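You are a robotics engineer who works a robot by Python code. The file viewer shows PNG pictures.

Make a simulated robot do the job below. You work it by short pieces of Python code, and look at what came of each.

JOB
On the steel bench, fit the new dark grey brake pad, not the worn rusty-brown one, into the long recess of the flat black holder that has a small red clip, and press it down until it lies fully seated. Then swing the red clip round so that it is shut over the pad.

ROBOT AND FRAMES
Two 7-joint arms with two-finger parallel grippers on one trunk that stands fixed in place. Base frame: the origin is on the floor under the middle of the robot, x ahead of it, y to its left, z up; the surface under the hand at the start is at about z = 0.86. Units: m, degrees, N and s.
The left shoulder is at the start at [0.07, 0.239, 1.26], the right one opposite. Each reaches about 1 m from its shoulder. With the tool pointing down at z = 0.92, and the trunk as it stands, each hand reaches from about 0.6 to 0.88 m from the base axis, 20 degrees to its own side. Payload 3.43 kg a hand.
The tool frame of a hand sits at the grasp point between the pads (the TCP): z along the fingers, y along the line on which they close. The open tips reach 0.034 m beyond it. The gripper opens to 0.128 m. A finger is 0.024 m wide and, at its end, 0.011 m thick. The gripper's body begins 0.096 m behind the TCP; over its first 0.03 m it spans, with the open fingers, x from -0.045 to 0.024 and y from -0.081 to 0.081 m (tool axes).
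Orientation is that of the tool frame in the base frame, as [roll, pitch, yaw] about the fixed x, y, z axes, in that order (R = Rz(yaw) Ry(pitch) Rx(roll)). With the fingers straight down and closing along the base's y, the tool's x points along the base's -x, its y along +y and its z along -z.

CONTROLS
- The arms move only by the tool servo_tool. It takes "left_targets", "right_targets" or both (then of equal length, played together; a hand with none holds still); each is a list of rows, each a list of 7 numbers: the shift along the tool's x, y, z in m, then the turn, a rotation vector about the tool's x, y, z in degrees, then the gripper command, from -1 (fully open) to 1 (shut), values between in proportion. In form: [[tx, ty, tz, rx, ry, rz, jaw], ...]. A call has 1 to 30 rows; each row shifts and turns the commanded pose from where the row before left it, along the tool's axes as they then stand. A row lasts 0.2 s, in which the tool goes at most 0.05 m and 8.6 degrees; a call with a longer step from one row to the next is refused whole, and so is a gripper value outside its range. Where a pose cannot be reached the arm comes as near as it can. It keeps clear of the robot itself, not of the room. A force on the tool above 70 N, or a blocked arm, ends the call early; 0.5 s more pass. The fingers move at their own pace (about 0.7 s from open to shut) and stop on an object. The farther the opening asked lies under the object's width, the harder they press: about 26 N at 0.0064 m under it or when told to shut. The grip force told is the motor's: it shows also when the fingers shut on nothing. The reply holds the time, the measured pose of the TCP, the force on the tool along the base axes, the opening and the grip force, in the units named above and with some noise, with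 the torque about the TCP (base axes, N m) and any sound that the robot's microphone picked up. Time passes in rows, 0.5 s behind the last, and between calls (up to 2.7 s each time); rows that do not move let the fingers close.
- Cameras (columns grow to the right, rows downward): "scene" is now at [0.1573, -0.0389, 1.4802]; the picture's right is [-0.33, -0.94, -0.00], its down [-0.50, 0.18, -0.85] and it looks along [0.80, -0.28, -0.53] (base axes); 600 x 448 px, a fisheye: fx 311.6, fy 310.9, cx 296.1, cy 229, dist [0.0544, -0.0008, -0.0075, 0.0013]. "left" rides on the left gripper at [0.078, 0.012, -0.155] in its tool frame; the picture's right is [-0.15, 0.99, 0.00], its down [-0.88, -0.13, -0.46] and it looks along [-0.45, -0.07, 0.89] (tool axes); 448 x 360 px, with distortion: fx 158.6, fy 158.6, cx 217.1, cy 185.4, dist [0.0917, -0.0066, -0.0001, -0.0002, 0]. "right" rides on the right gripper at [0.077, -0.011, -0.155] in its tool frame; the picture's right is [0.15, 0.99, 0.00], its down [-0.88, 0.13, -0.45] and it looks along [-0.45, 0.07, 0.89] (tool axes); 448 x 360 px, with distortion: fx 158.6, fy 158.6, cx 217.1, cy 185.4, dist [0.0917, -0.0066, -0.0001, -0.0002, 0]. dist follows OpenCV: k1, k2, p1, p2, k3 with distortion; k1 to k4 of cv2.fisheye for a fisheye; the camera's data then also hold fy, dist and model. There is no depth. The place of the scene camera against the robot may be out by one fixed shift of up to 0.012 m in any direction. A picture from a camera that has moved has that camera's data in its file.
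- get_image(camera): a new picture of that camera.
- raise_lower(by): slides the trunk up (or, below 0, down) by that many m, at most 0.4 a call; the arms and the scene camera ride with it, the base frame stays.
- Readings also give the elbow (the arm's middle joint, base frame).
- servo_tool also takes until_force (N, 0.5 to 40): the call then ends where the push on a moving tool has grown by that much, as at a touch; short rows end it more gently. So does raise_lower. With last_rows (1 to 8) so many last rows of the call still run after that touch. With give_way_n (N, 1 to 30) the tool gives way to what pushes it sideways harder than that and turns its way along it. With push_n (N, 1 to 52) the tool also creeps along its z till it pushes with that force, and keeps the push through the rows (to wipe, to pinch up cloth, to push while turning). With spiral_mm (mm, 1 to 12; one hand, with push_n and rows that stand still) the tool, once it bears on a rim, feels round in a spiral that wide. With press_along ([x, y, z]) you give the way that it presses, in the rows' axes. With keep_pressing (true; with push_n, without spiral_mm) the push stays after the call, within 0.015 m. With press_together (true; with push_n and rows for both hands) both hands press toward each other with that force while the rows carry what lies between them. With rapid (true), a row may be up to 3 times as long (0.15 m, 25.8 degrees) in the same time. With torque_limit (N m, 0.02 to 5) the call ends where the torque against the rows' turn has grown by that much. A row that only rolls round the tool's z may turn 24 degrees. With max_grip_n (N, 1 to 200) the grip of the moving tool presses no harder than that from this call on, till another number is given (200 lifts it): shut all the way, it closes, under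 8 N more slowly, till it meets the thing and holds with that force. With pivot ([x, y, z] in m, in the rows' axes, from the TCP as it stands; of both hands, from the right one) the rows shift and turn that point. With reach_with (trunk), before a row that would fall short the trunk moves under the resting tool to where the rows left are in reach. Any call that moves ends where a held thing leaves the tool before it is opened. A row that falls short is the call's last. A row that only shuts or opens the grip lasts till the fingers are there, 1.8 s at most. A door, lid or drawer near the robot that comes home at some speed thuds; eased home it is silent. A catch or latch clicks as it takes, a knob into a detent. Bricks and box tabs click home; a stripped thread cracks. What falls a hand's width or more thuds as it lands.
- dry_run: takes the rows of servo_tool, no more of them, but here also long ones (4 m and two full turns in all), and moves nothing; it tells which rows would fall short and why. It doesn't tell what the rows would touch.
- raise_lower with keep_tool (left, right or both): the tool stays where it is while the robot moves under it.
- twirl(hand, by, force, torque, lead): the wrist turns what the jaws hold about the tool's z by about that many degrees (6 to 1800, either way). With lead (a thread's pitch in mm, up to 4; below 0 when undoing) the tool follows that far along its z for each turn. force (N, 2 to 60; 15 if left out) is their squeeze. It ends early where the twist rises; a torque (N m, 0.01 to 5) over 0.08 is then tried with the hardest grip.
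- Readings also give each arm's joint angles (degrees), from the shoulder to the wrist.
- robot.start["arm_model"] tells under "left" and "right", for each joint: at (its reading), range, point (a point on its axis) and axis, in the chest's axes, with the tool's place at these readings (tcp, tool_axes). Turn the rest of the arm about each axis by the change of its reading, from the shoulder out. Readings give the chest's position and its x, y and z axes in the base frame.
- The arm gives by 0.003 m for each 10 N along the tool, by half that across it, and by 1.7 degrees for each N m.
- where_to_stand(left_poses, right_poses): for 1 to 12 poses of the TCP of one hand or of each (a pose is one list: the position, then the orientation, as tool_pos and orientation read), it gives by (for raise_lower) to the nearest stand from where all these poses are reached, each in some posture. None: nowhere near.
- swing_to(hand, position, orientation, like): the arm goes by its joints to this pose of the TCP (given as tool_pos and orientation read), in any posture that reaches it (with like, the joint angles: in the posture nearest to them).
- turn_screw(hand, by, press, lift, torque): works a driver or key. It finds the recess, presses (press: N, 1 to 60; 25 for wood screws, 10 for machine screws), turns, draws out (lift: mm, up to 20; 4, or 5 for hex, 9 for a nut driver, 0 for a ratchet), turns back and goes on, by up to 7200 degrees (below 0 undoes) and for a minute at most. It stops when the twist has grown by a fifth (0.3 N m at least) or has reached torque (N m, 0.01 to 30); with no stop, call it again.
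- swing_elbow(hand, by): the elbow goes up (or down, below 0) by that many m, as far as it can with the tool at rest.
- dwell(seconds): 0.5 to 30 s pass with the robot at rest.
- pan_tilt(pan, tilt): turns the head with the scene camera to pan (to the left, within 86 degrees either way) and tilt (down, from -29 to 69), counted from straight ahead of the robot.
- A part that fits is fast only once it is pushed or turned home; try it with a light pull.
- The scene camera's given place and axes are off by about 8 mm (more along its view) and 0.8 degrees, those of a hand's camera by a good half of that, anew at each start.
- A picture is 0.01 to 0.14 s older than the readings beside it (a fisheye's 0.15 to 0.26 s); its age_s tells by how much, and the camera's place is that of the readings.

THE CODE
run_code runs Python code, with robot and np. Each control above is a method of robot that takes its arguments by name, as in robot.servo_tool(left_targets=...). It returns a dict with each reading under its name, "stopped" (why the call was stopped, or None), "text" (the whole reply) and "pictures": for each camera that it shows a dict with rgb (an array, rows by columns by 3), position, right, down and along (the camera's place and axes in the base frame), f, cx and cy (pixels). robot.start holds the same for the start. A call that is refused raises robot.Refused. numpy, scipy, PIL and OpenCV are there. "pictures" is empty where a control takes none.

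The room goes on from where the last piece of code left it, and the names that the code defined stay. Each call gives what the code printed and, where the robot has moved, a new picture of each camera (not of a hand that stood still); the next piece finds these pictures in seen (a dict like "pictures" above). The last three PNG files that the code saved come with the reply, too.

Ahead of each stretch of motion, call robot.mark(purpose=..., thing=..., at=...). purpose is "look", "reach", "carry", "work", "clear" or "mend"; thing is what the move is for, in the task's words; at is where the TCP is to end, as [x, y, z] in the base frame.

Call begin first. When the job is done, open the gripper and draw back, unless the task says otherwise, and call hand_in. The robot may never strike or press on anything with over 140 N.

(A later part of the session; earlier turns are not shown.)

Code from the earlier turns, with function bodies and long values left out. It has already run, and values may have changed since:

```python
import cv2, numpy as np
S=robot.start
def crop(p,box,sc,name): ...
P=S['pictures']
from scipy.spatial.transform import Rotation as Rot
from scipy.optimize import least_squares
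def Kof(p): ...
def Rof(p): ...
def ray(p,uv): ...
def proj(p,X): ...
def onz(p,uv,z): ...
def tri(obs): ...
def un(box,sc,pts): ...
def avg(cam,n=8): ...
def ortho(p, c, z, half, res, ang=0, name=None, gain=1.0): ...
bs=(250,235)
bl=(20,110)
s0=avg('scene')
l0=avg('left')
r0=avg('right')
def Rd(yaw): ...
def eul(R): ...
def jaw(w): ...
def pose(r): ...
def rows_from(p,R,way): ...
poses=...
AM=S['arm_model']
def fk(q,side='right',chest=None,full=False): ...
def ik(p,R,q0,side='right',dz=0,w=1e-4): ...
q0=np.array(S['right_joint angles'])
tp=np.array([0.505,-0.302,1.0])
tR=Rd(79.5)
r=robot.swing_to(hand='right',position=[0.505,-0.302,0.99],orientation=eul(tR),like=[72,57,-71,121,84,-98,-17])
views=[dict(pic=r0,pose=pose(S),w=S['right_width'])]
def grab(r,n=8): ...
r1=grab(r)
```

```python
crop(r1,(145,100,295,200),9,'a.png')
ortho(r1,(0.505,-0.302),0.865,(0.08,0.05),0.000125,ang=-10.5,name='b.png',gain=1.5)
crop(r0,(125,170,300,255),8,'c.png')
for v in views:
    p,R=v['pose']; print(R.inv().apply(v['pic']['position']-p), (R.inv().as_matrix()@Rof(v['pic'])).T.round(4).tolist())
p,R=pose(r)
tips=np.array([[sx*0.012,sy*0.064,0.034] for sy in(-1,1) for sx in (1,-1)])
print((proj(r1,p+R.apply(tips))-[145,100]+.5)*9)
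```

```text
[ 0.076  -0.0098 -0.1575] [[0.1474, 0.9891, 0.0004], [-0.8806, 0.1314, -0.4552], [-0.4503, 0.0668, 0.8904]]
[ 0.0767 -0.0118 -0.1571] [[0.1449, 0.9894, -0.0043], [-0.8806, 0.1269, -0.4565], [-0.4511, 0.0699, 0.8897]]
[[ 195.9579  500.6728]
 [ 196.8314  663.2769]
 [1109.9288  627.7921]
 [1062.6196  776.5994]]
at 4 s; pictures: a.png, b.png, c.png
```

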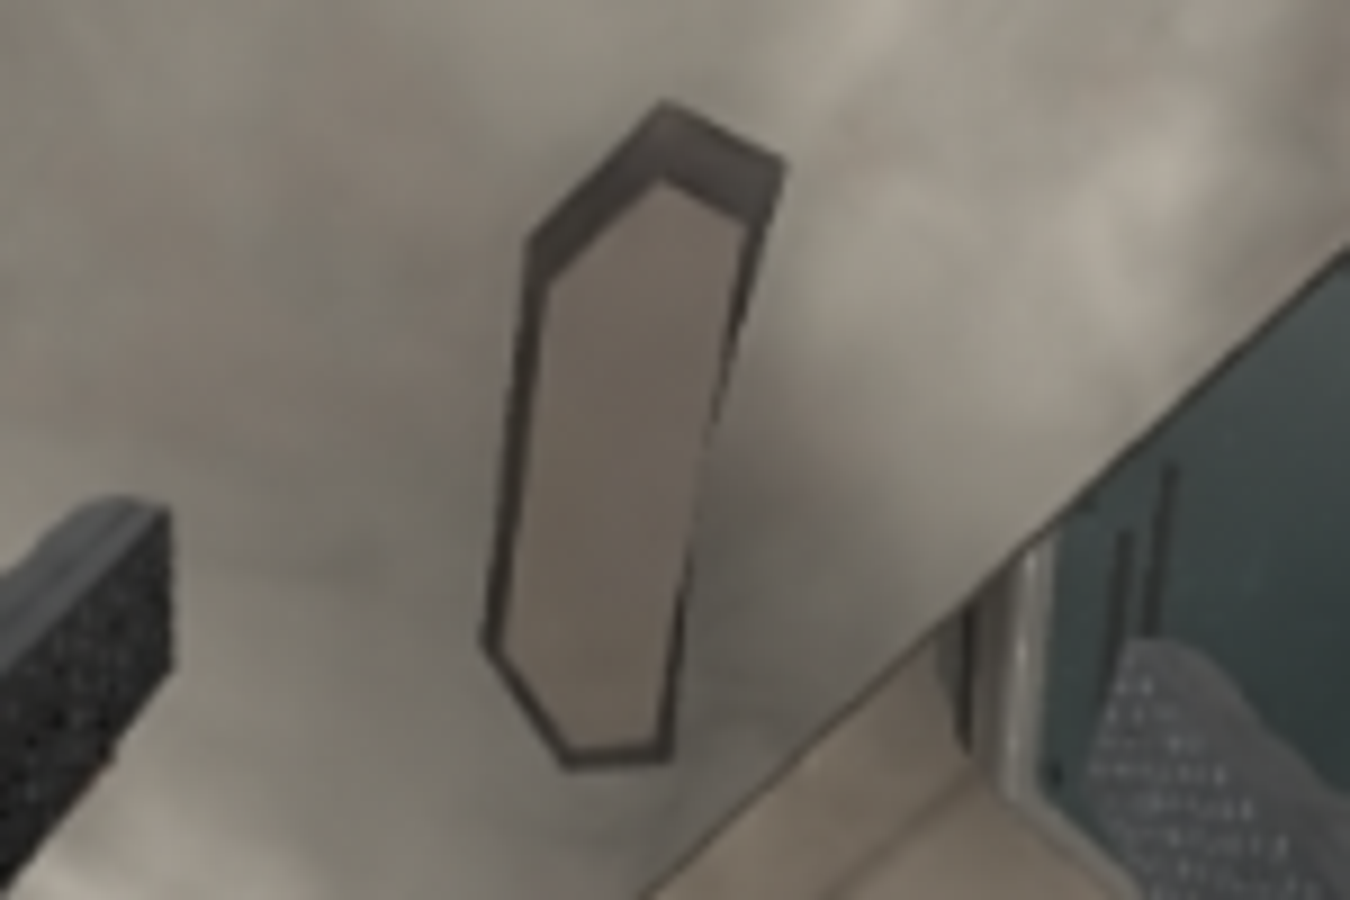

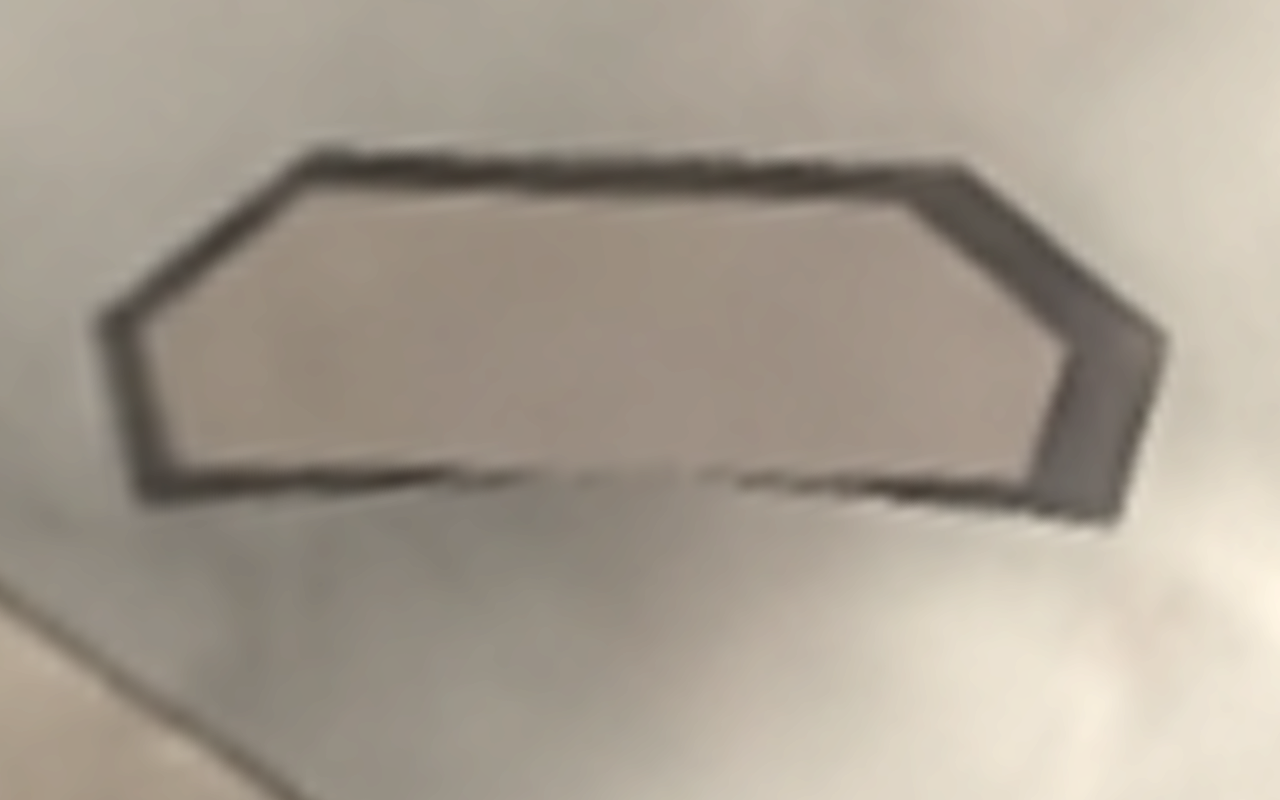

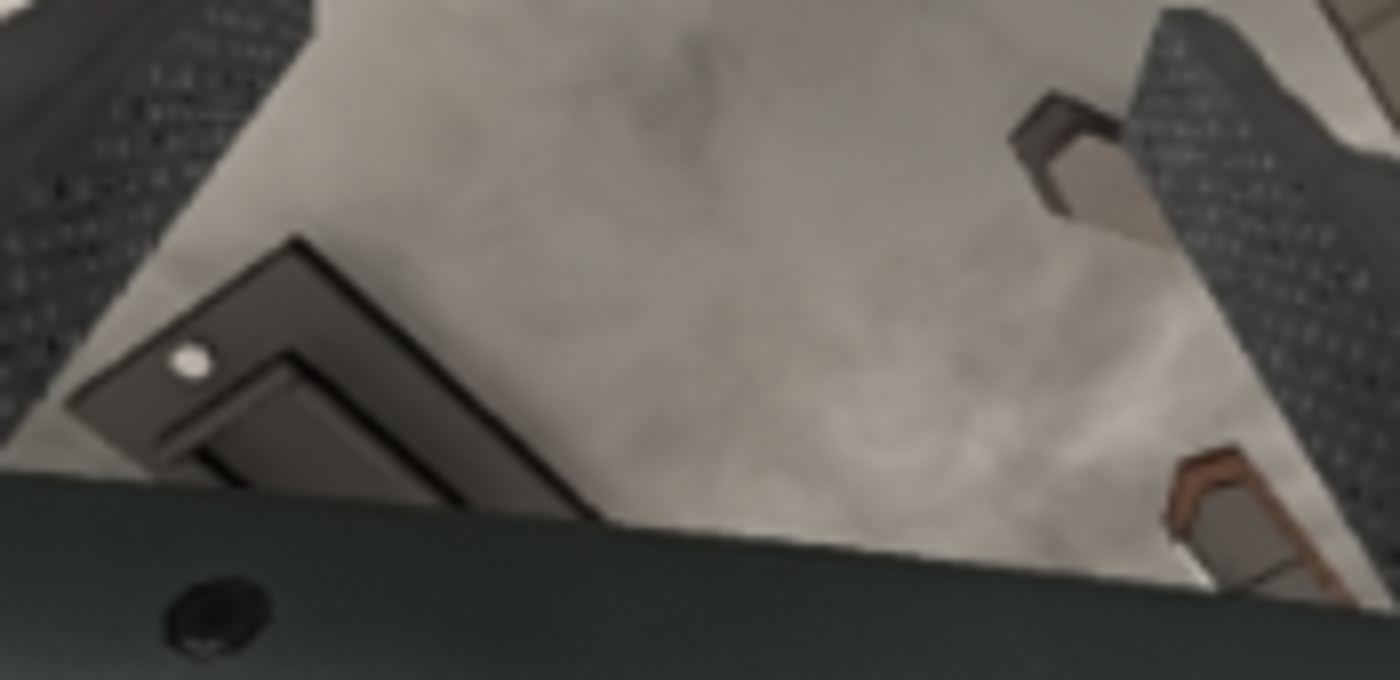

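```python
pS,RS=pose(S)
camT=RS.inv().apply(P['right']['position']-pS); camR=RS.inv().as_matrix()@Rof(P['right'])
print(camT,camR.T)
def toolpose(p):
    R=Rot.from_matrix(Rof(p)@camR.T); return p['position']-R.apply(camT),R
for p in (r0,r1): a,b=toolpose(p); print(a,eul(b))
s1=avg('scene');l1=avg('left')
crop(s0,(262,298,387,373),11,'a.png')
crop(l0,(115,125,220,210),12,'b.png')
crop(l1,(0,100,240,260),6,'c.png')
```

```text
[ 0.076  -0.0098 -0.1575] [[ 0.1474  0.9891  0.0004]
 [-0.8806  0.1314 -0.4552]
 [-0.4503  0.0668  0.8904]]
[ 0.3792 -0.4837  1.1094] [179.8, 1.2722218725854067e-14, 179.9]
[ 0.5071 -0.303   0.9892] [179.72301861480145, -0.0609457520774765, -100.74892803660656]
at 4 s; pictures: a.png, b.png, c.png
```

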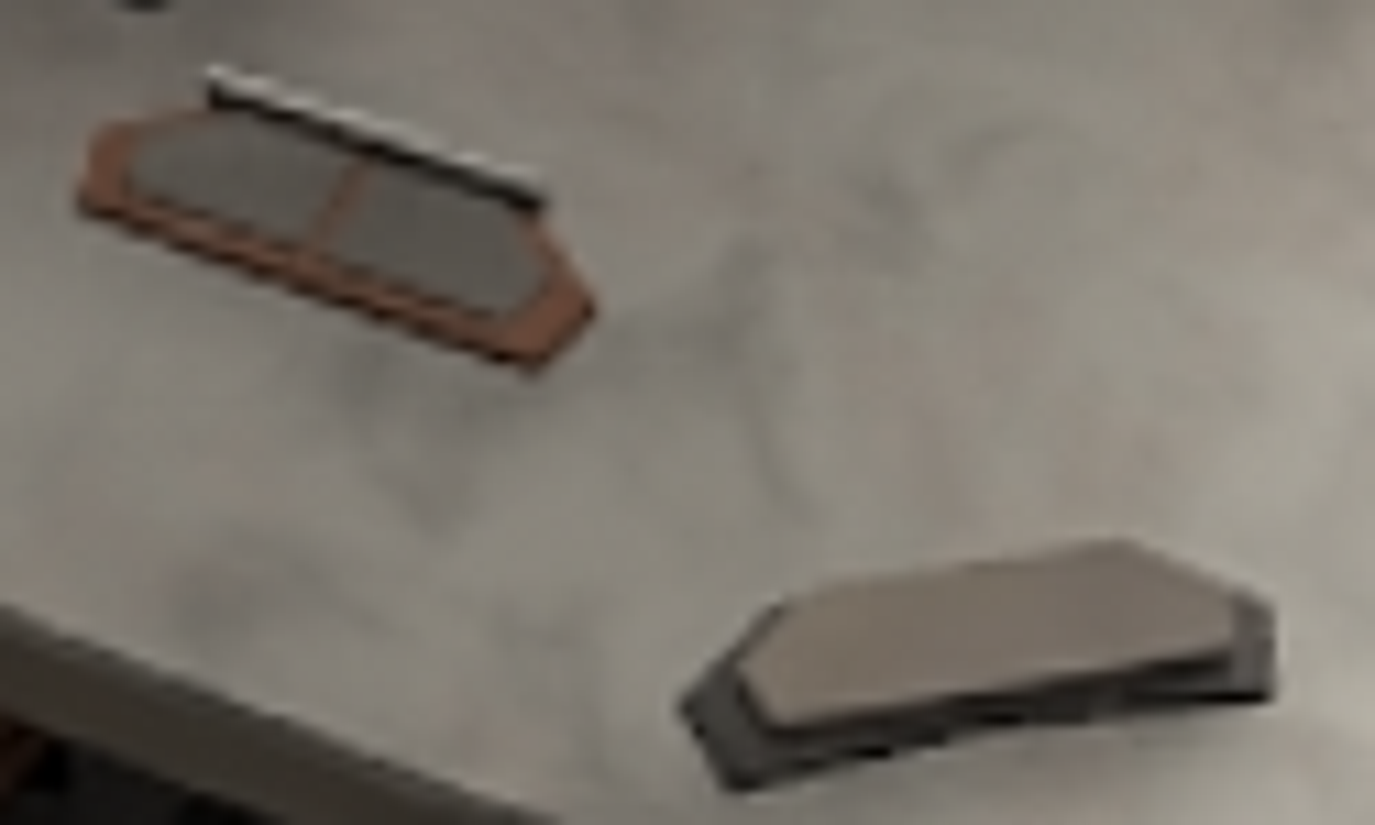

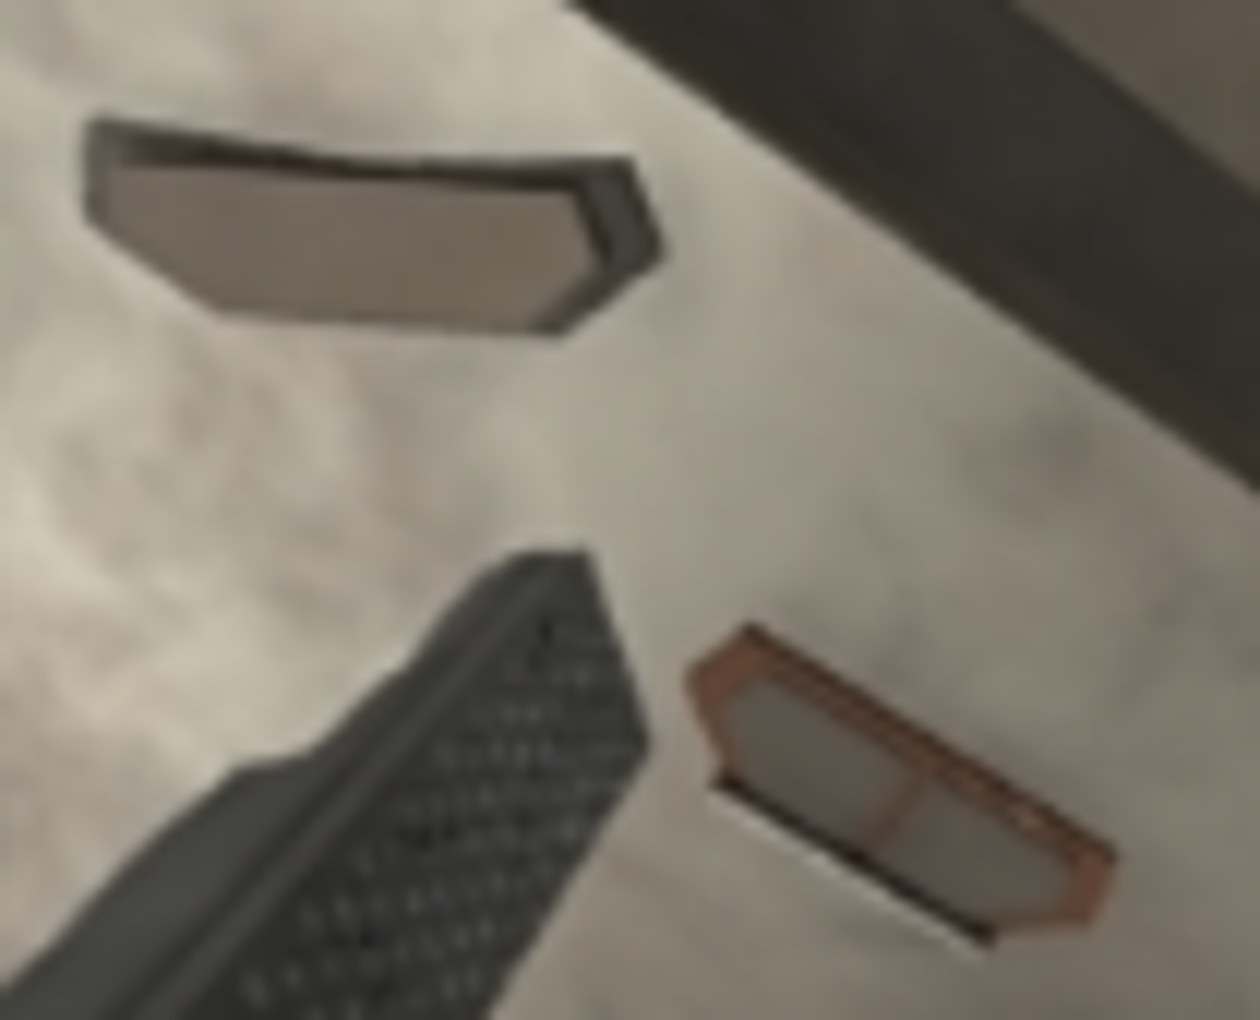

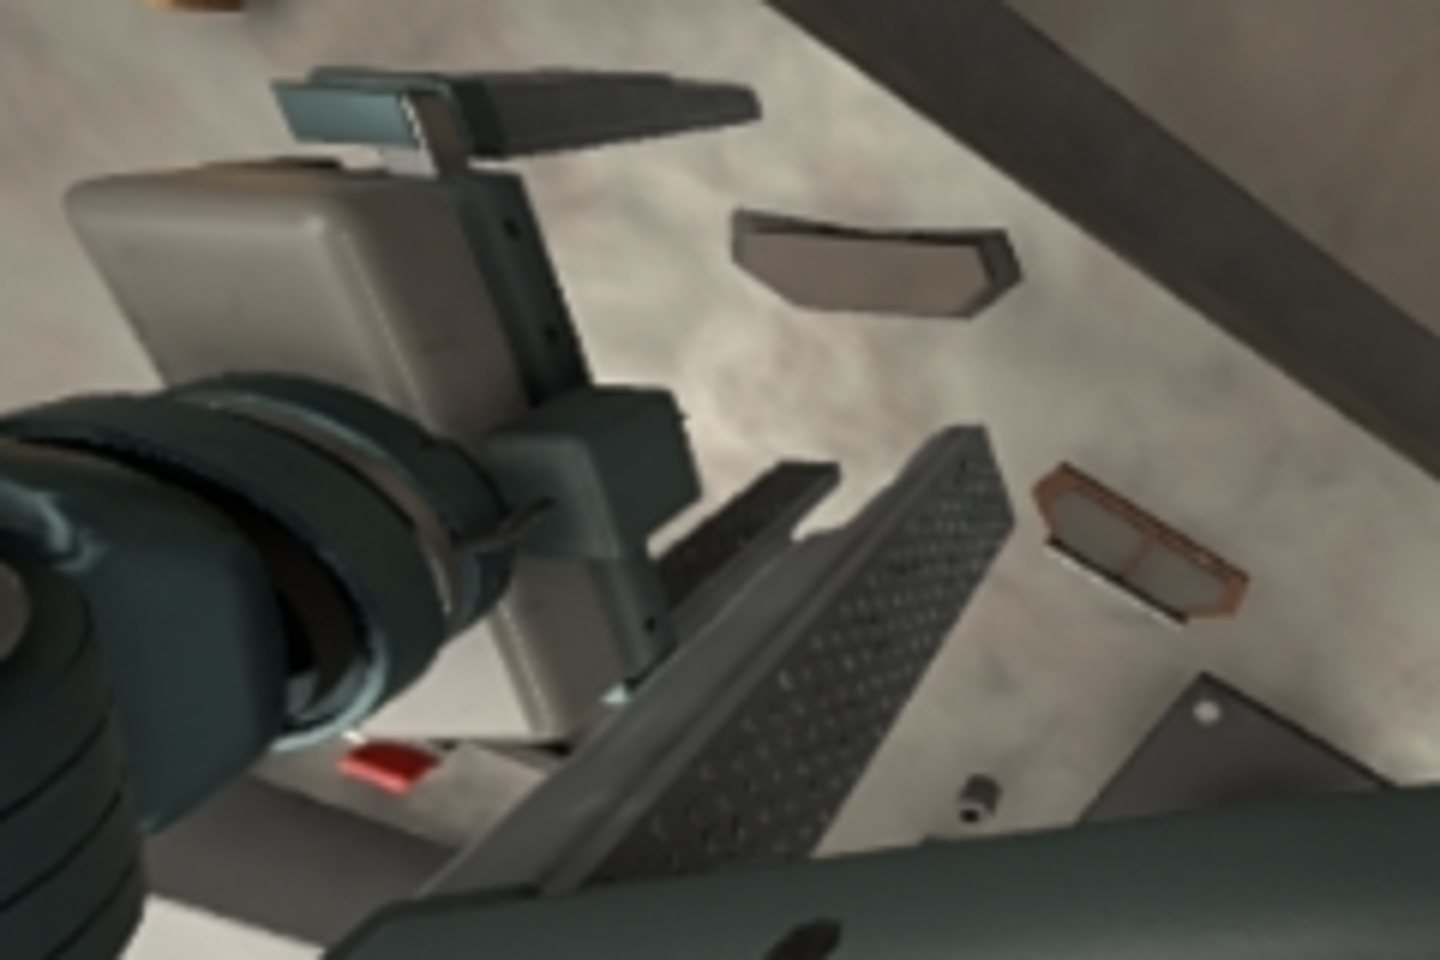

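```python
IM={'s0':(s0,'s'),'l0':(l0,'l'),'r0':(r0,'r'),'r1':(r1,'r')}
OB=[]
def add(im,box,sc,d,w=1.):
    for k,v in d.items(): OB.append((im,k,un(box,sc,v),w))
add('r1',(145,100),9,{'t.TR':(548,289),'t.MR':(661,177),'t.BR':(747,226),'t.BL':(652,739),'t.ML':(566,747),'t.TL':(503,645),'p.MR':(664,98),'p.BR':(789,161),'p.BL':(672,765),'p.ML':(563,774),'p.TL':(478,641),'p.TR':(527,240)})
add('s0',(262,298),11,{'t.TL':(812,585),'t.TR':(1127,537),'t.MR':(1232,598),'t.BR':(1232,646),'t.BL':(778,727),'t.ML':(738,664),'p.ML':(678,703),'p.BR':(1275,688)})
add('l0',(115,125),12,{'t.BR':(108,165),'t.MR':(105,232),'t.TR':(222,317),'t.TL':(525,328),'t.ML':(598,265),'t.BL':(568,192),'p.ML':(663,256),'p.BL':(630,159),'p.BR':(87,122),'p.MR':(83,213),'p.TL':(563,337)})
add('r0',(125,170),8,{'t.BR':(1087,133),'t.MR':(1049,170),'t.TR':(1077,221),'p.MR':(1010,140),'p.BR':(1056,95)})
add('s0',(355,245),12,{'h.FL':(232,185),'h.FR':(1022,388),'h.NR':(982,682),'h.NL':(112,455),'bo.R':(962,492),'bo.L':(228,307)})
add('l0',(30,170),12,{'h.NR':(200,128),'h.FR':(80,443),'bo.R':(168,325)})
add('r0',(125,170),8,{'h.NR':(295,245),'h.FR':(66,408),'bo.R':(190,360)})
add('r1',(0,0),3,{'h.NL':(40,57)},0.7)
add('s0',(262,298),11,{'p.oBR':(540,362),'p.oMR':(597,300),'p.oBL':(76,195)})
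add('l0',(115,125),12,{'p.oBR':(746,627),'p.oMR':(684,678),'p.oBL':(1118,853)})
add('r0',(125,170),8,{'p.oBR':(1240,450),'p.oMR':(1178,464)})
add('s0',bs,6,{'hb.x':(145,336),'n.x':(408,190)});add('l0',bl,6,{'hb.x':(1086,650),'n.x':(851,753)})
def corr(p,e):
    q=dict(p);R=Rof(p);q['position']=p['position']+R@e[:3];R2=R@Rot.from_rotvec(e[3:]).as_matrix()
    q['right'],q['down'],q['along']=R2.T;return q
def BA(extra=None,verbose=True):
    names=sorted({o[1] for o in OB});zs=sorted({n.split('.')[0] for n in names})
    x0=[0]*18+[0.87]*len(zs)
    for n in names:
        o=[o for o in OB if o[1]==n][0];x0+=list(onz(IM[o[0]][0],o[2],0.87)[0,:2])
    sg=np.r_[[.006,.006,.009],[np.radians(.6)]*3,([.003,.003,.005]+[np.radians(.35)]*3)*2]
    def unp(x):
        E={'s':x[:6],'l':x[6:12],'r':x[12:18]};Z=dict(zip(zs,x[18:18+len(zs)]));xy=x[18+len(zs):].reshape(-1,2)
        return E,Z,{n:np.r_[xy[i],Z[n.split('.')[0]]] for i,n in enumerate(names)}
    def f(x):
        E,Z,X=unp(x);res=[]
        for k,(p,c) in IM.items():
            ob=[o for o in OB if o[0]==k]
            if ob: res.append(((proj(corr(p,E[c]),[X[o[1]] for o in ob])-[o[2] for o in ob])*np.array([o[3] for o in ob])[:,None]).ravel()/0.4)
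        res.append(x[:18]/sg)
        if extra: res.append(extra(E,Z,X))
        return np.concatenate(res)
    s=least_squares(f,x0,x_scale=0.01);E,Z,X=unp(s.x);sd=np.sqrt(np.diag(np.linalg.inv(s.jac.T@s.jac)))
    if verbose:
        print('rms',np.sqrt(np.mean(s.fun**2)),'max',abs(s.fun).max())
        for i,k in enumerate('slr'): print(k,E[k][:3]*1e3,np.degrees(E[k][3:]),'sd',sd[6*i:6*i+3]*1e3,np.degrees(sd[6*i+3:6*i+6]))
        print({k:(round(float(v),4),round(float(sd[18+i]),4)) for i,(k,v) in enumerate(Z.items())})
        for n in names: print(n,X[n])
    return E,Z,X
E,Z,X=BA()
sc_,lc_=corr(s0,E['s']),corr(l0,E['l'])
for k,(a,b) in {'red topL':((617,160),(448,733)),'red topR':((733,187),(322,686)),'white tip':((822,275),(272,584)),'post':((622,275),(535,628)),'rimNR':((884,535),(280,298)),'rim inFR':((878,378),(243,470))}.items():
    print(k,*tri([(sc_,un((355,245),12,a)),(lc_,un((30,170),12,b))]))
```

```text
rms 0.5788764492388955 max 2.6933617878350447
s [-3.5699 -4.9202  2.5063] [0.1071 0.7127 0.0848] sd [3.2188 3.9701 4.4325] [0.2724 0.2603 0.239 ]
l [-0.7766  0.2405  1.0791] [-0.1178 -0.0587  0.0565] sd [2.2689 2.1652 3.1846] [0.2384 0.2488 0.2325]
r [0.4212 1.4985 4.1803] [-0.1781  0.3211 -0.2332] sd [1.8448 2.1565 2.9731] [0.2216 0.2313 0.2289]
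{'bo': (0.8828, 0.0054), 'h': (0.877, 0.0054), 'hb': (0.864, 0.0128), 'n': (0.8834, 0.0119), 'p': (0.8695, 0.0048), 't': (0.8811, 0.0047)}
bo.L [ 0.7583 -0.506   0.8828]
bo.R [ 0.6245 -0.6441  0.8828]
h.FL [ 0.8082 -0.5387  0.877 ]
h.FR [ 0.6561 -0.6918  0.877 ]
h.NL [ 0.7241 -0.4541  0.877 ]
h.NR [ 0.5745 -0.6098  0.877 ]
hb.x [ 0.7963 -0.2009  0.864 ]
n.x [ 0.8355 -0.3528  0.8834]
p.BL [ 0.5015 -0.2369  0.8695]
p.BR [ 0.4784 -0.3543  0.8695]
p.ML [ 0.5246 -0.2359  0.8695]
p.MR [ 0.4988 -0.3648  0.8695]
p.TL [ 0.5404 -0.2665  0.8695]
p.TR [ 0.5246 -0.3432  0.8695]
p.oBL [ 0.7042 -0.1587  0.8695]
p.oBR [ 0.6204 -0.243   0.8695]
p.oMR [ 0.6326 -0.263   0.8695]
t.BL [ 0.5052 -0.249   0.8811]
t.BR [ 0.4861 -0.3455  0.8811]
t.ML [ 0.5225 -0.2477  0.8811]
t.MR [ 0.5002 -0.3534  0.8811]
t.TL [ 0.5343 -0.2701  0.8811]
t.TR [ 0.5209 -0.3371  0.8811]
red topL [ 0.7259 -0.5951  0.9288] [np.float64(5.785594571082756e-06), np.float64(5.78559457107879e-06)]
red topR [ 0.7109 -0.6232  0.9225] [np.float64(0.0003994185171008983), np.float64(0.0003994185171010557)]
white tip [ 0.6922 -0.6445  0.901 ] [np.float64(0.0007459962056931618), np.float64(0.000745996205693278)]
post [ 0.7239 -0.6054  0.8895] [np.float64(0.00034788397991297076), np.float64(0.0003478839799132563)]
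rimNR [ 0.6188 -0.611   0.8859] [np.float64(8.186416228183691e-05), np.float64(8.186416228183749e-05)]
rim inFR [ 0.6633 -0.644   0.8899] [np.float64(0.00022304926298065566), np.float64(0.00022304926298045408)]
at 4 s; pictures: none, as the robot has not moved
```

```python
from scipy.spatial.transform import Slerp
def ease(n): t=np.arange(1,n+1)/n; return t*t*(3-2*t)
def line(p,R,q,Q,n,j0,j1,sm=True):
    s=ease(n) if sm else np.arange(1,n+1)/n; sl=Slerp([0,1],Rot.concatenate([R,Q]))
    return [(p+(np.array(q)-p)*t,sl(t),j0+(j1-j0)*t) for t in s]
def show(r):
    print('\n'.join(l for l in r['text'].split('\n') if not l.startswith(('left_','chest axes','head','trunk'))))
p,R=pose(r)
robot.mark(purpose='reach',thing='new dark grey brake pad',at=[0.5157,-0.2798,0.908])
way=line(p,R,[0.5157,-0.2798,0.93],Rd(78.75),6,-1,jaw(0.06))
r=robot.servo_tool(right_targets=rows_from(p,R,way));show(r)
r2=grab(r);s2=avg('scene');l2=avg('left')
a,b=toolpose(r2);print(a,eul(b))
crop(r2,(165,90,275,210),10,'a.png')
crop(s2,(310,310,390,380),14,'b.png')
crop(l2,(105,110,185,175),14,'c.png')
```

```text
time_s: 6.0
right_tool_pos: [0.5162, -0.2798, 0.931]
right_orientation: [179.9, 0.3, -101.2]
right_contact_force: [0.3, -0.1, -0.3]
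right_wrist_torque: [0.03, 0.0, -0.01]
right_width: 0.0598
right_grasp_force: 0.0
right_joint angles: [65.2, 53.3, -72.7, 119.1, 75.8, -94.2, -15.8]
right_elbow: [0.3304, -0.5652, 1.1498]
right joints allow a turn about the tool's z of: [190.0, -150.0]
chest position: [0.005, -0.0015, 1.2597]
[ 0.5174 -0.2807  0.93  ] [179.97054445130124, 0.36087663132578535, -101.29393392801748]
at 6 s; pictures: scene, right, a.png, b.png, c.png
```

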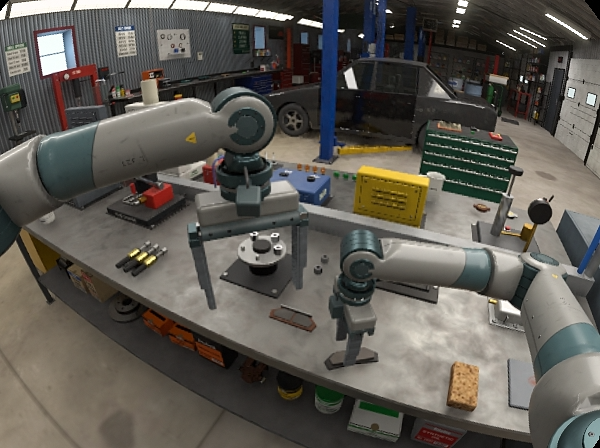

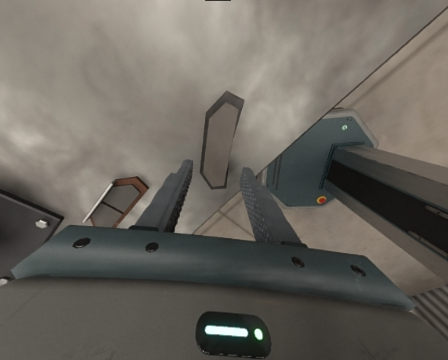

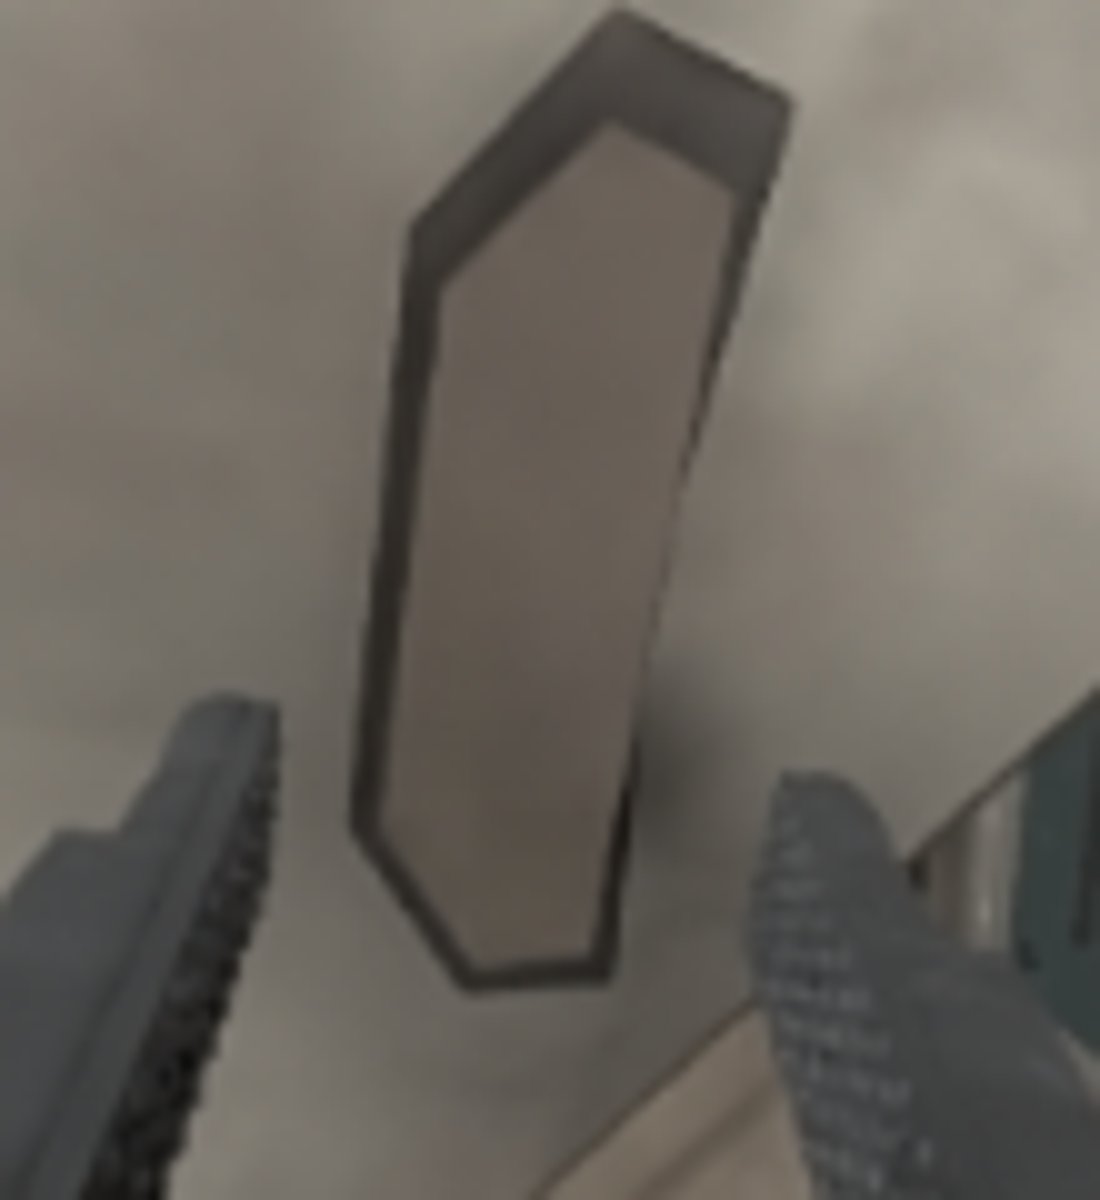

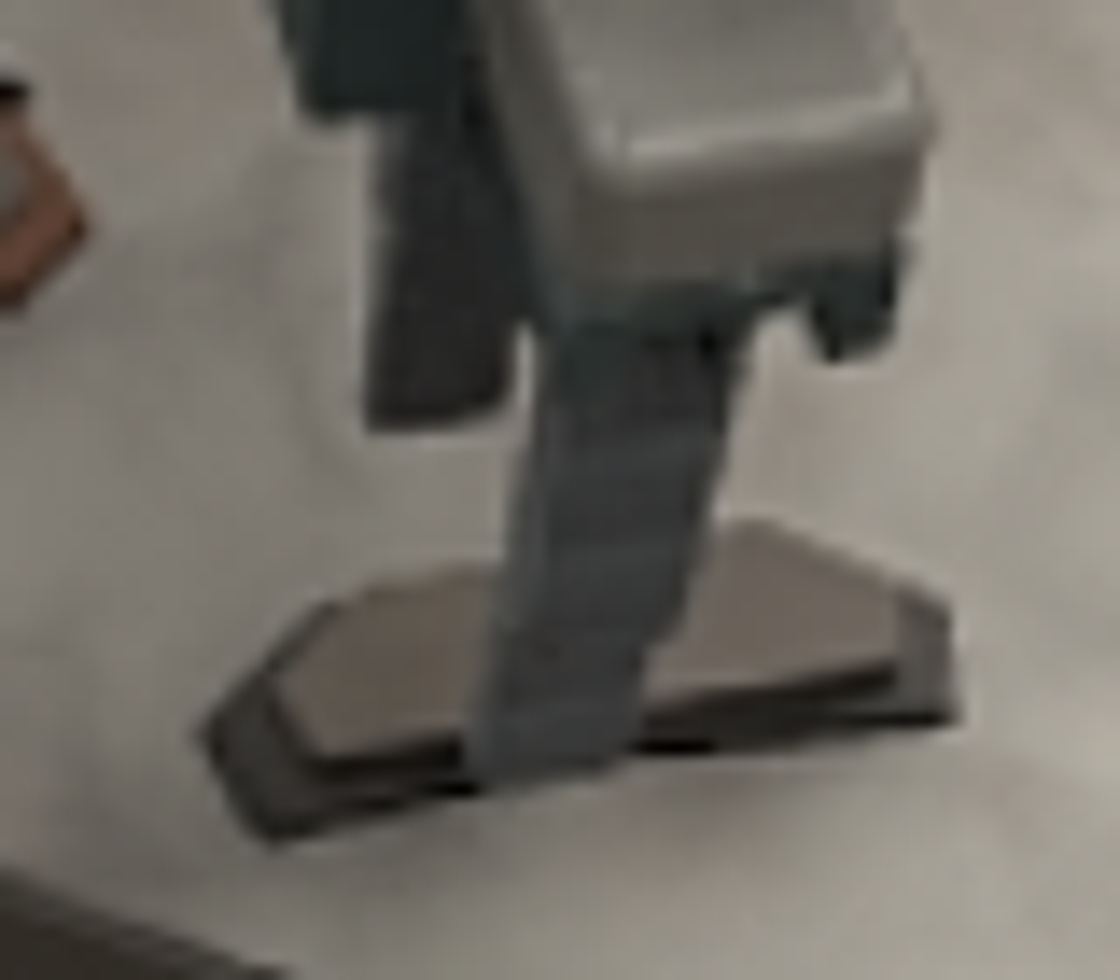

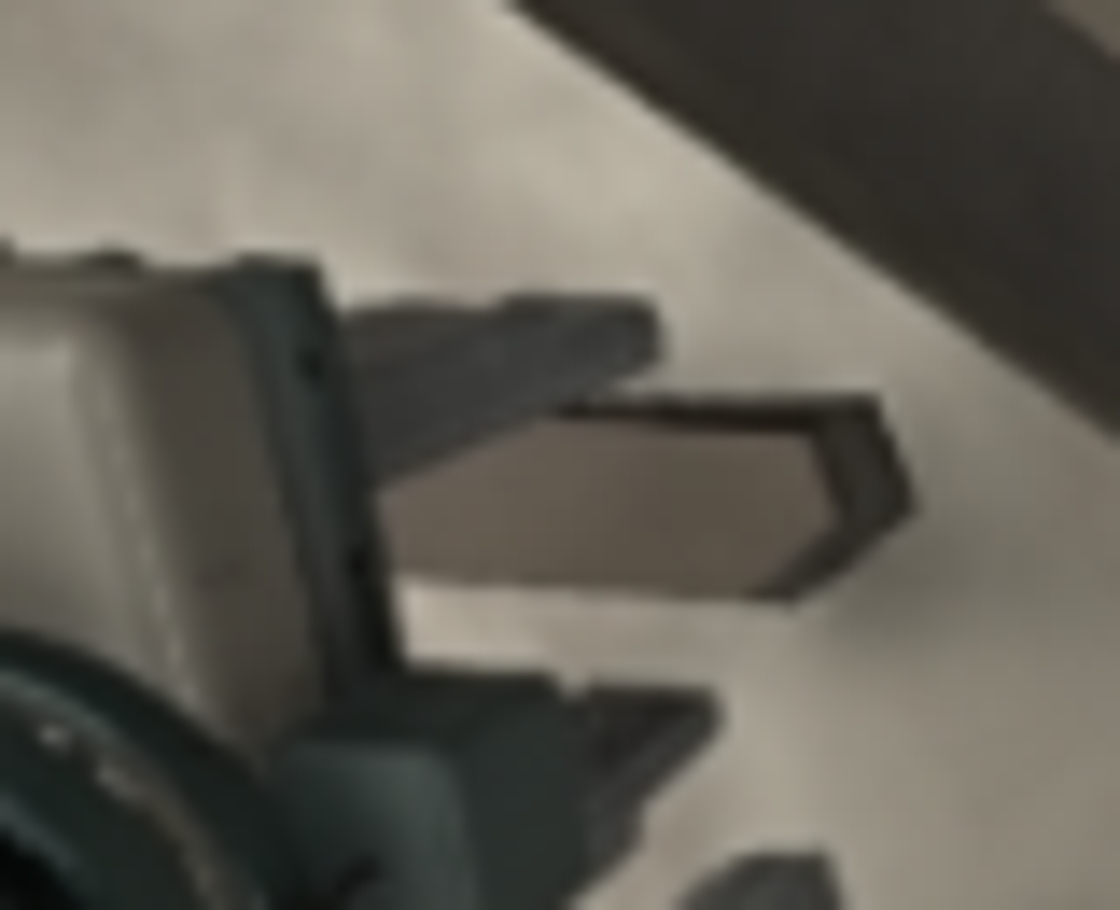

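```python
Ts=[];Rs=[]
for v in views:
    p,R=v['pose'];Ts.append(R.inv().apply(v['pic']['position']-p));Rs.append(R.inv().as_matrix()@Rof(v['pic']))
print(np.array(Ts));camT=np.mean(Ts,0);camR=Rot.from_matrix(Rs).mean().as_matrix()
IM['r2']=(r2,'r')
add('r2',(165,90),10,{'t.TR':(441,291),'t.MR':(611,119),'t.BR':(736,192),'t.BL':(588,955),'t.ML':(472,963),'t.TL':(381,826),'p.MR':(620,5),'p.BR':(797,100),'p.BL':(611,982),'p.ML':(467,997),'p.TL':(349,823),'p.TR':(410,230)})
FO=[] # (pic,cam,handpic,width,sx,sy,uv)
for sx,sy,uv in [(1,-1,(170,508)),(-1,-1,(174,668)),(1,1,(1128,638))]: FO.append((r1,'r',r1,0.128,sx,sy,un((145,100),9,uv)))
for sx,sy,uv in [(1,-1,(280,703)),(1,1,(783,770)),(-1,1,(745,935))]: FO.append((r2,'r',r2,0.0598,sx,sy,un((165,90),10,uv)))
for sx,sy,uv in [(-1,-1,(366,436)),(1,-1,(503,416))]: FO.append((s2,'s',r2,0.0598,sx,sy,un((310,310),14,uv)))
for sx,sy,uv in [(-1,-1,(716,690)),(-1,1,(664,358))]: FO.append((l2,'l',r2,0.0598,sx,sy,un((105,110),14,uv)))
for sx,sy,uv in [(-1,-1,(838,462)),(1,-1,(781,460)),(-1,1,(763,118))]: FO.append((l1,'l',r1,0.128,sx,sy,un((0,100),6,uv)))
def mkextra(g,hx=0.012):
    def extra(E,Z,X):
        res=[]
        for p,c,hp,w,sx,sy,uv in FO:
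            t,R=toolpose(hp);res.append((proj(corr(p,E[c]),t+R.apply([sx*hx,sy*(w/2+g),0.034]))[0]-uv)/0.5)
        return np.concatenate(res)
    return extra
for g in (0,0.001,0.002,0.003):
    E,Z,X=BA(mkextra(g),False);print(g,np.sqrt(np.mean(mkextra(g)(E,Z,X)**2)),{k:round(float(v),4) for k,v in Z.items()},E['r'][:3])
E,Z,X=BA(mkextra(0.002));print(mkextra(0.002)(E,Z,X).reshape(-1,2))
crop(r2,(0,165,160,255),8,'a.png')
```

```text
[[ 0.076  -0.0098 -0.1575]
 [ 0.0767 -0.0118 -0.1571]
 [ 0.0768 -0.0108 -0.1564]]
0 0.9513725818762092 {'bo': 0.8719, 'h': 0.8659, 'hb': 0.8547, 'n': 0.8739, 'p': 0.8605, 't': 0.8723} [ 0.0003 -0.003   0.0077]
0.001 0.5965372122716105 {'bo': 0.8733, 'h': 0.8672, 'hb': 0.856, 'n': 0.8751, 'p': 0.861, 't': 0.8729} [ 0.0007 -0.0027  0.0056]
0.002 0.6018900932782838 {'bo': 0.8747, 'h': 0.8684, 'hb': 0.8573, 'n': 0.8762, 'p': 0.8615, 't': 0.8734} [ 0.0011 -0.0024  0.0035]
0.003 0.9447979822558359 {'bo': 0.876, 'h': 0.8696, 'hb': 0.8586, 'n': 0.8774, 'p': 0.862, 't': 0.874} [ 0.0016 -0.0021  0.0014]
rms 0.6385621100489827 max 2.85255715556346
s [-6.7273 -4.8124 -5.0387] [0.2316 0.9049 0.3077] sd [3.015  3.5012 3.1233] [0.2504 0.2203 0.2001]
l [ 1.6984  1.3334 -0.0334] [-0.2308 -0.0884  0.3095] sd [1.5408 1.7787 2.0494] [0.2016 0.2018 0.1757]
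r [ 1.1406 -2.3868  3.5411] [-0.2767 -0.3311  0.0549] sd [0.5128 0.5481 0.6839] [0.1244 0.1059 0.1415]
{'bo': (0.8747, 0.0024), 'h': (0.8684, 0.0022), 'hb': (0.8573, 0.0118), 'n': (0.8762, 0.011), 'p': (0.8615, 0.001), 't': (0.8734, 0.0008)}
bo.L [ 0.7657 -0.5138  0.8747]
bo.R [ 0.6279 -0.6536  0.8747]
h.FL [ 0.817  -0.5479  0.8684]
h.FR [ 0.6603 -0.7032  0.8684]
h.NL [ 0.7322 -0.4622  0.8684]
h.NR [ 0.577  -0.6184  0.8684]
hb.x [ 0.8045 -0.2017  0.8573]
n.x [ 0.8445 -0.3572  0.8762]
p.BL [ 0.5045 -0.2373  0.8615]
p.BR [ 0.4796 -0.357   0.8615]
p.ML [ 0.5278 -0.2361  0.8615]
p.MR [ 0.5004 -0.3677  0.8615]
p.TL [ 0.5436 -0.2671  0.8615]
p.TR [ 0.527  -0.346   0.8615]
p.oBL [ 0.7117 -0.1584  0.8615]
p.oBR [ 0.6254 -0.2444  0.8615]
p.oMR [ 0.6378 -0.2648  0.8615]
t.BL [ 0.508  -0.2492  0.8734]
t.BR [ 0.4877 -0.3482  0.8734]
t.ML [ 0.5256 -0.2483  0.8734]
t.MR [ 0.502  -0.3564  0.8734]
t.TL [ 0.5373 -0.2711  0.8734]
t.TR [ 0.5231 -0.3398  0.8734]
[[-0.2501 -1.342 ]
 [-0.465  -0.1981]
 [ 0.7324 -0.4776]
 [-0.9608 -0.6842]
 [ 0.9706  0.1666]
 [ 0.5275  1.2463]
 [-0.6157  0.4004]
 [-0.4489  0.3198]
 [ 0.1431  0.391 ]
 [ 0.2785  0.1474]
 [ 0.8599 -0.3818]
 [-0.1466 -0.3649]
 [-0.2729  0.3357]]
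at 6 s; pictures: a.png
```

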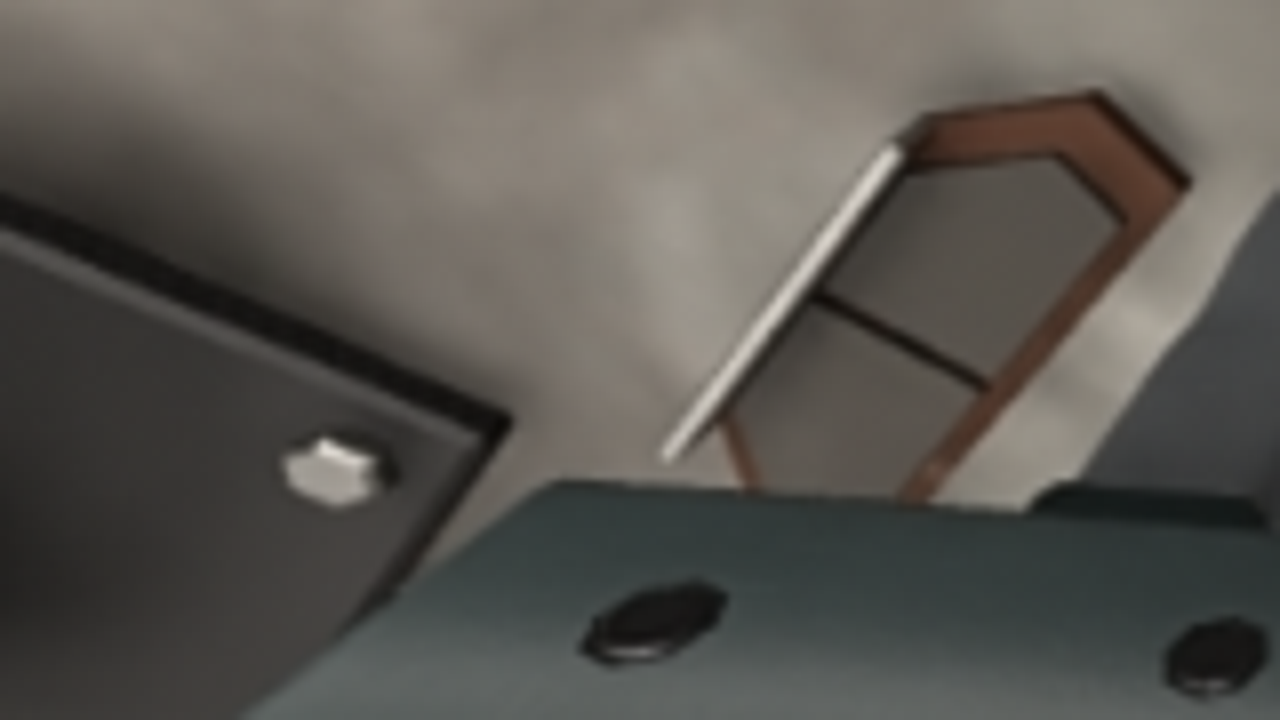

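```python
add('r2',(0,165),8,{'hb.x':(330,478),'p.oMR':(1087,99),'p.oBR':(1180,192)})
E,Z,X=BA(mkextra(0.0015))
c=np.mean([X['t.'+k] for k in('TL','TR','BL','BR')],0)
d=X['t.TL']-X['t.TR']+X['t.BL']-X['t.BR']+X['t.ML']-X['t.MR'];d/=np.linalg.norm(d)
print(c,d,np.degrees(np.arctan2(d[1],d[0])),c+0.021*d)
sc_,lc_=corr(s0,E['s']),corr(l0,E['l'])
for k,(a,b) in {'red topL':((617,160),(448,733)),'red topR':((733,187),(322,686)),'white tip':((822,275),(272,584)),'post':((622,275),(535,628)),'rimNR':((884,535),(280,298)),'rim inFR':((878,378),(243,470))}.items():
    print(k,*tri([(sc_,un((355,245),12,a)),(lc_,un((30,170),12,b))]))
print(toolpose(r2)[0],eul(toolpose(r2)[1]))
```

```text
rms 0.6716942914110962 max 2.9134650221681113
s [-3.1323 -4.9114 -6.0671] [0.2785 0.7102 0.6028] sd [2.8451 3.4478 2.9363] [0.2379 0.2127 0.1675]
l [0.7532 1.6754 0.4815] [-0.2039 -0.0141  0.4151] sd [1.5281 1.7731 1.9419] [0.1937 0.1988 0.1561]
r [ 0.4225 -2.7631  5.1056] [-0.3249 -0.1423  0.172 ] sd [0.4768 0.5294 0.648 ] [0.1204 0.0968 0.1383]
{'bo': (0.8745, 0.0024), 'h': (0.8684, 0.0021), 'hb': (0.8757, 0.0016), 'n': (0.8812, 0.0103), 'p': (0.8619, 0.0009), 't': (0.8734, 0.0008)}
bo.L [ 0.7654 -0.5134  0.8745]
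bo.R [ 0.6269 -0.6521  0.8745]
h.FL [ 0.8165 -0.5473  0.8684]
h.FR [ 0.659  -0.7011  0.8684]
h.NL [ 0.7301 -0.4608  0.8684]
h.NR [ 0.5762 -0.6169  0.8684]
hb.x [ 0.7892 -0.1973  0.8757]
n.x [ 0.8395 -0.3544  0.8812]
p.BL [ 0.5044 -0.2375  0.8619]
p.BR [ 0.4796 -0.3564  0.8619]
p.ML [ 0.5276 -0.2362  0.8619]
p.MR [ 0.5003 -0.3671  0.8619]
p.TL [ 0.5432 -0.2672  0.8619]
p.TR [ 0.5267 -0.3455  0.8619]
p.oBL [ 0.712  -0.1584  0.8619]
p.oBR [ 0.6263 -0.2437  0.8619]
p.oMR [ 0.6382 -0.264   0.8619]
t.BL [ 0.508  -0.2492  0.8734]
t.BR [ 0.4877 -0.3477  0.8734]
t.ML [ 0.5255 -0.2484  0.8734]
t.MR [ 0.5019 -0.3559  0.8734]
t.TL [ 0.5371 -0.2711  0.8734]
t.TR [ 0.523  -0.3394  0.8734]
[ 0.5139 -0.3019  0.8734] [0.2069 0.9784 0.    ] 78.06193964768875 [ 0.5183 -0.2813  0.8734]
red topL [ 0.7309 -0.604   0.9211] [np.float64(0.00018184970163310195), np.float64(0.00018184970163311767)]
red topR [ 0.7156 -0.6326  0.9146] [np.float64(0.0005442660849675608), np.float64(0.0005442660849676215)]
white tip [ 0.6963 -0.6539  0.8926] [np.float64(0.0008389601182344268), np.float64(0.000838960118234427)]
post [ 0.7286 -0.6137  0.8815] [np.float64(0.000505442337453939), np.float64(0.0005054423374544233)]
rimNR [ 0.6216 -0.6193  0.8771] [np.float64(7.149588650279974e-05), np.float64(7.149588650282952e-05)]
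rim inFR [ 0.6669 -0.6531  0.8812] [np.float64(0.00025629583450374966), np.float64(0.00025629583450333967)]
[ 0.5166 -0.2801  0.9304] [-179.96026834091145, 0.32740375183861486, -101.21303656694597]
at 6 s; pictures: none, as the robot has not moved
```

```python
p,R=toolpose(r2)
g=np.array([0.5182,-0.2812,0.8993])
robot.mark(purpose='reach',thing='new dark grey brake pad',at=g.tolist())
way=line(p,R,g,Rd(78.2),5,jaw(0.06),jaw(0.05))
way+=[(g,Rd(78.2),jaw(0.05)),(g,Rd(78.2),1)]
r=robot.servo_tool(right_targets=rows_from(p,R,way));show(r)
r3=grab(r);s3=avg('scene');l3=avg('left')
a,b=toolpose(r3);print(a,eul(b))
crop(r3,(165,90,275,220),9,'a.png')
crop(s3,(310,310,390,380),14,'b.png')
crop(l3,(105,110,185,175),14,'c.png')
```

```text
time_s: 8.4
right_tool_pos: [0.5157, -0.2805, 0.9009]
right_orientation: [-180.0, -0.1, -101.7]
right_contact_force: [2.2, 0.2, 2.8]
right_mean force: [0.16, 0.19, 1.88]
right_wrist_torque: [0.15, -0.09, 0.01]
right_width: 0.0329
right_grasp_force: 26.0
right_joint angles: [62.6, 52.8, -73.9, 117.5, 72.5, -92.0, -16.3]
right_elbow: [0.3263, -0.5611, 1.1395]
right joints allow a turn about the tool's z of: [200.0, -160.0]
chest position: [0.005, -0.0012, 1.2597]
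[ 0.5173 -0.2817  0.8984] [-179.92238738286224, -0.16015268765746668, -101.70288492282998]
at 8 s; pictures: scene, right, a.png, b.png, c.png
```

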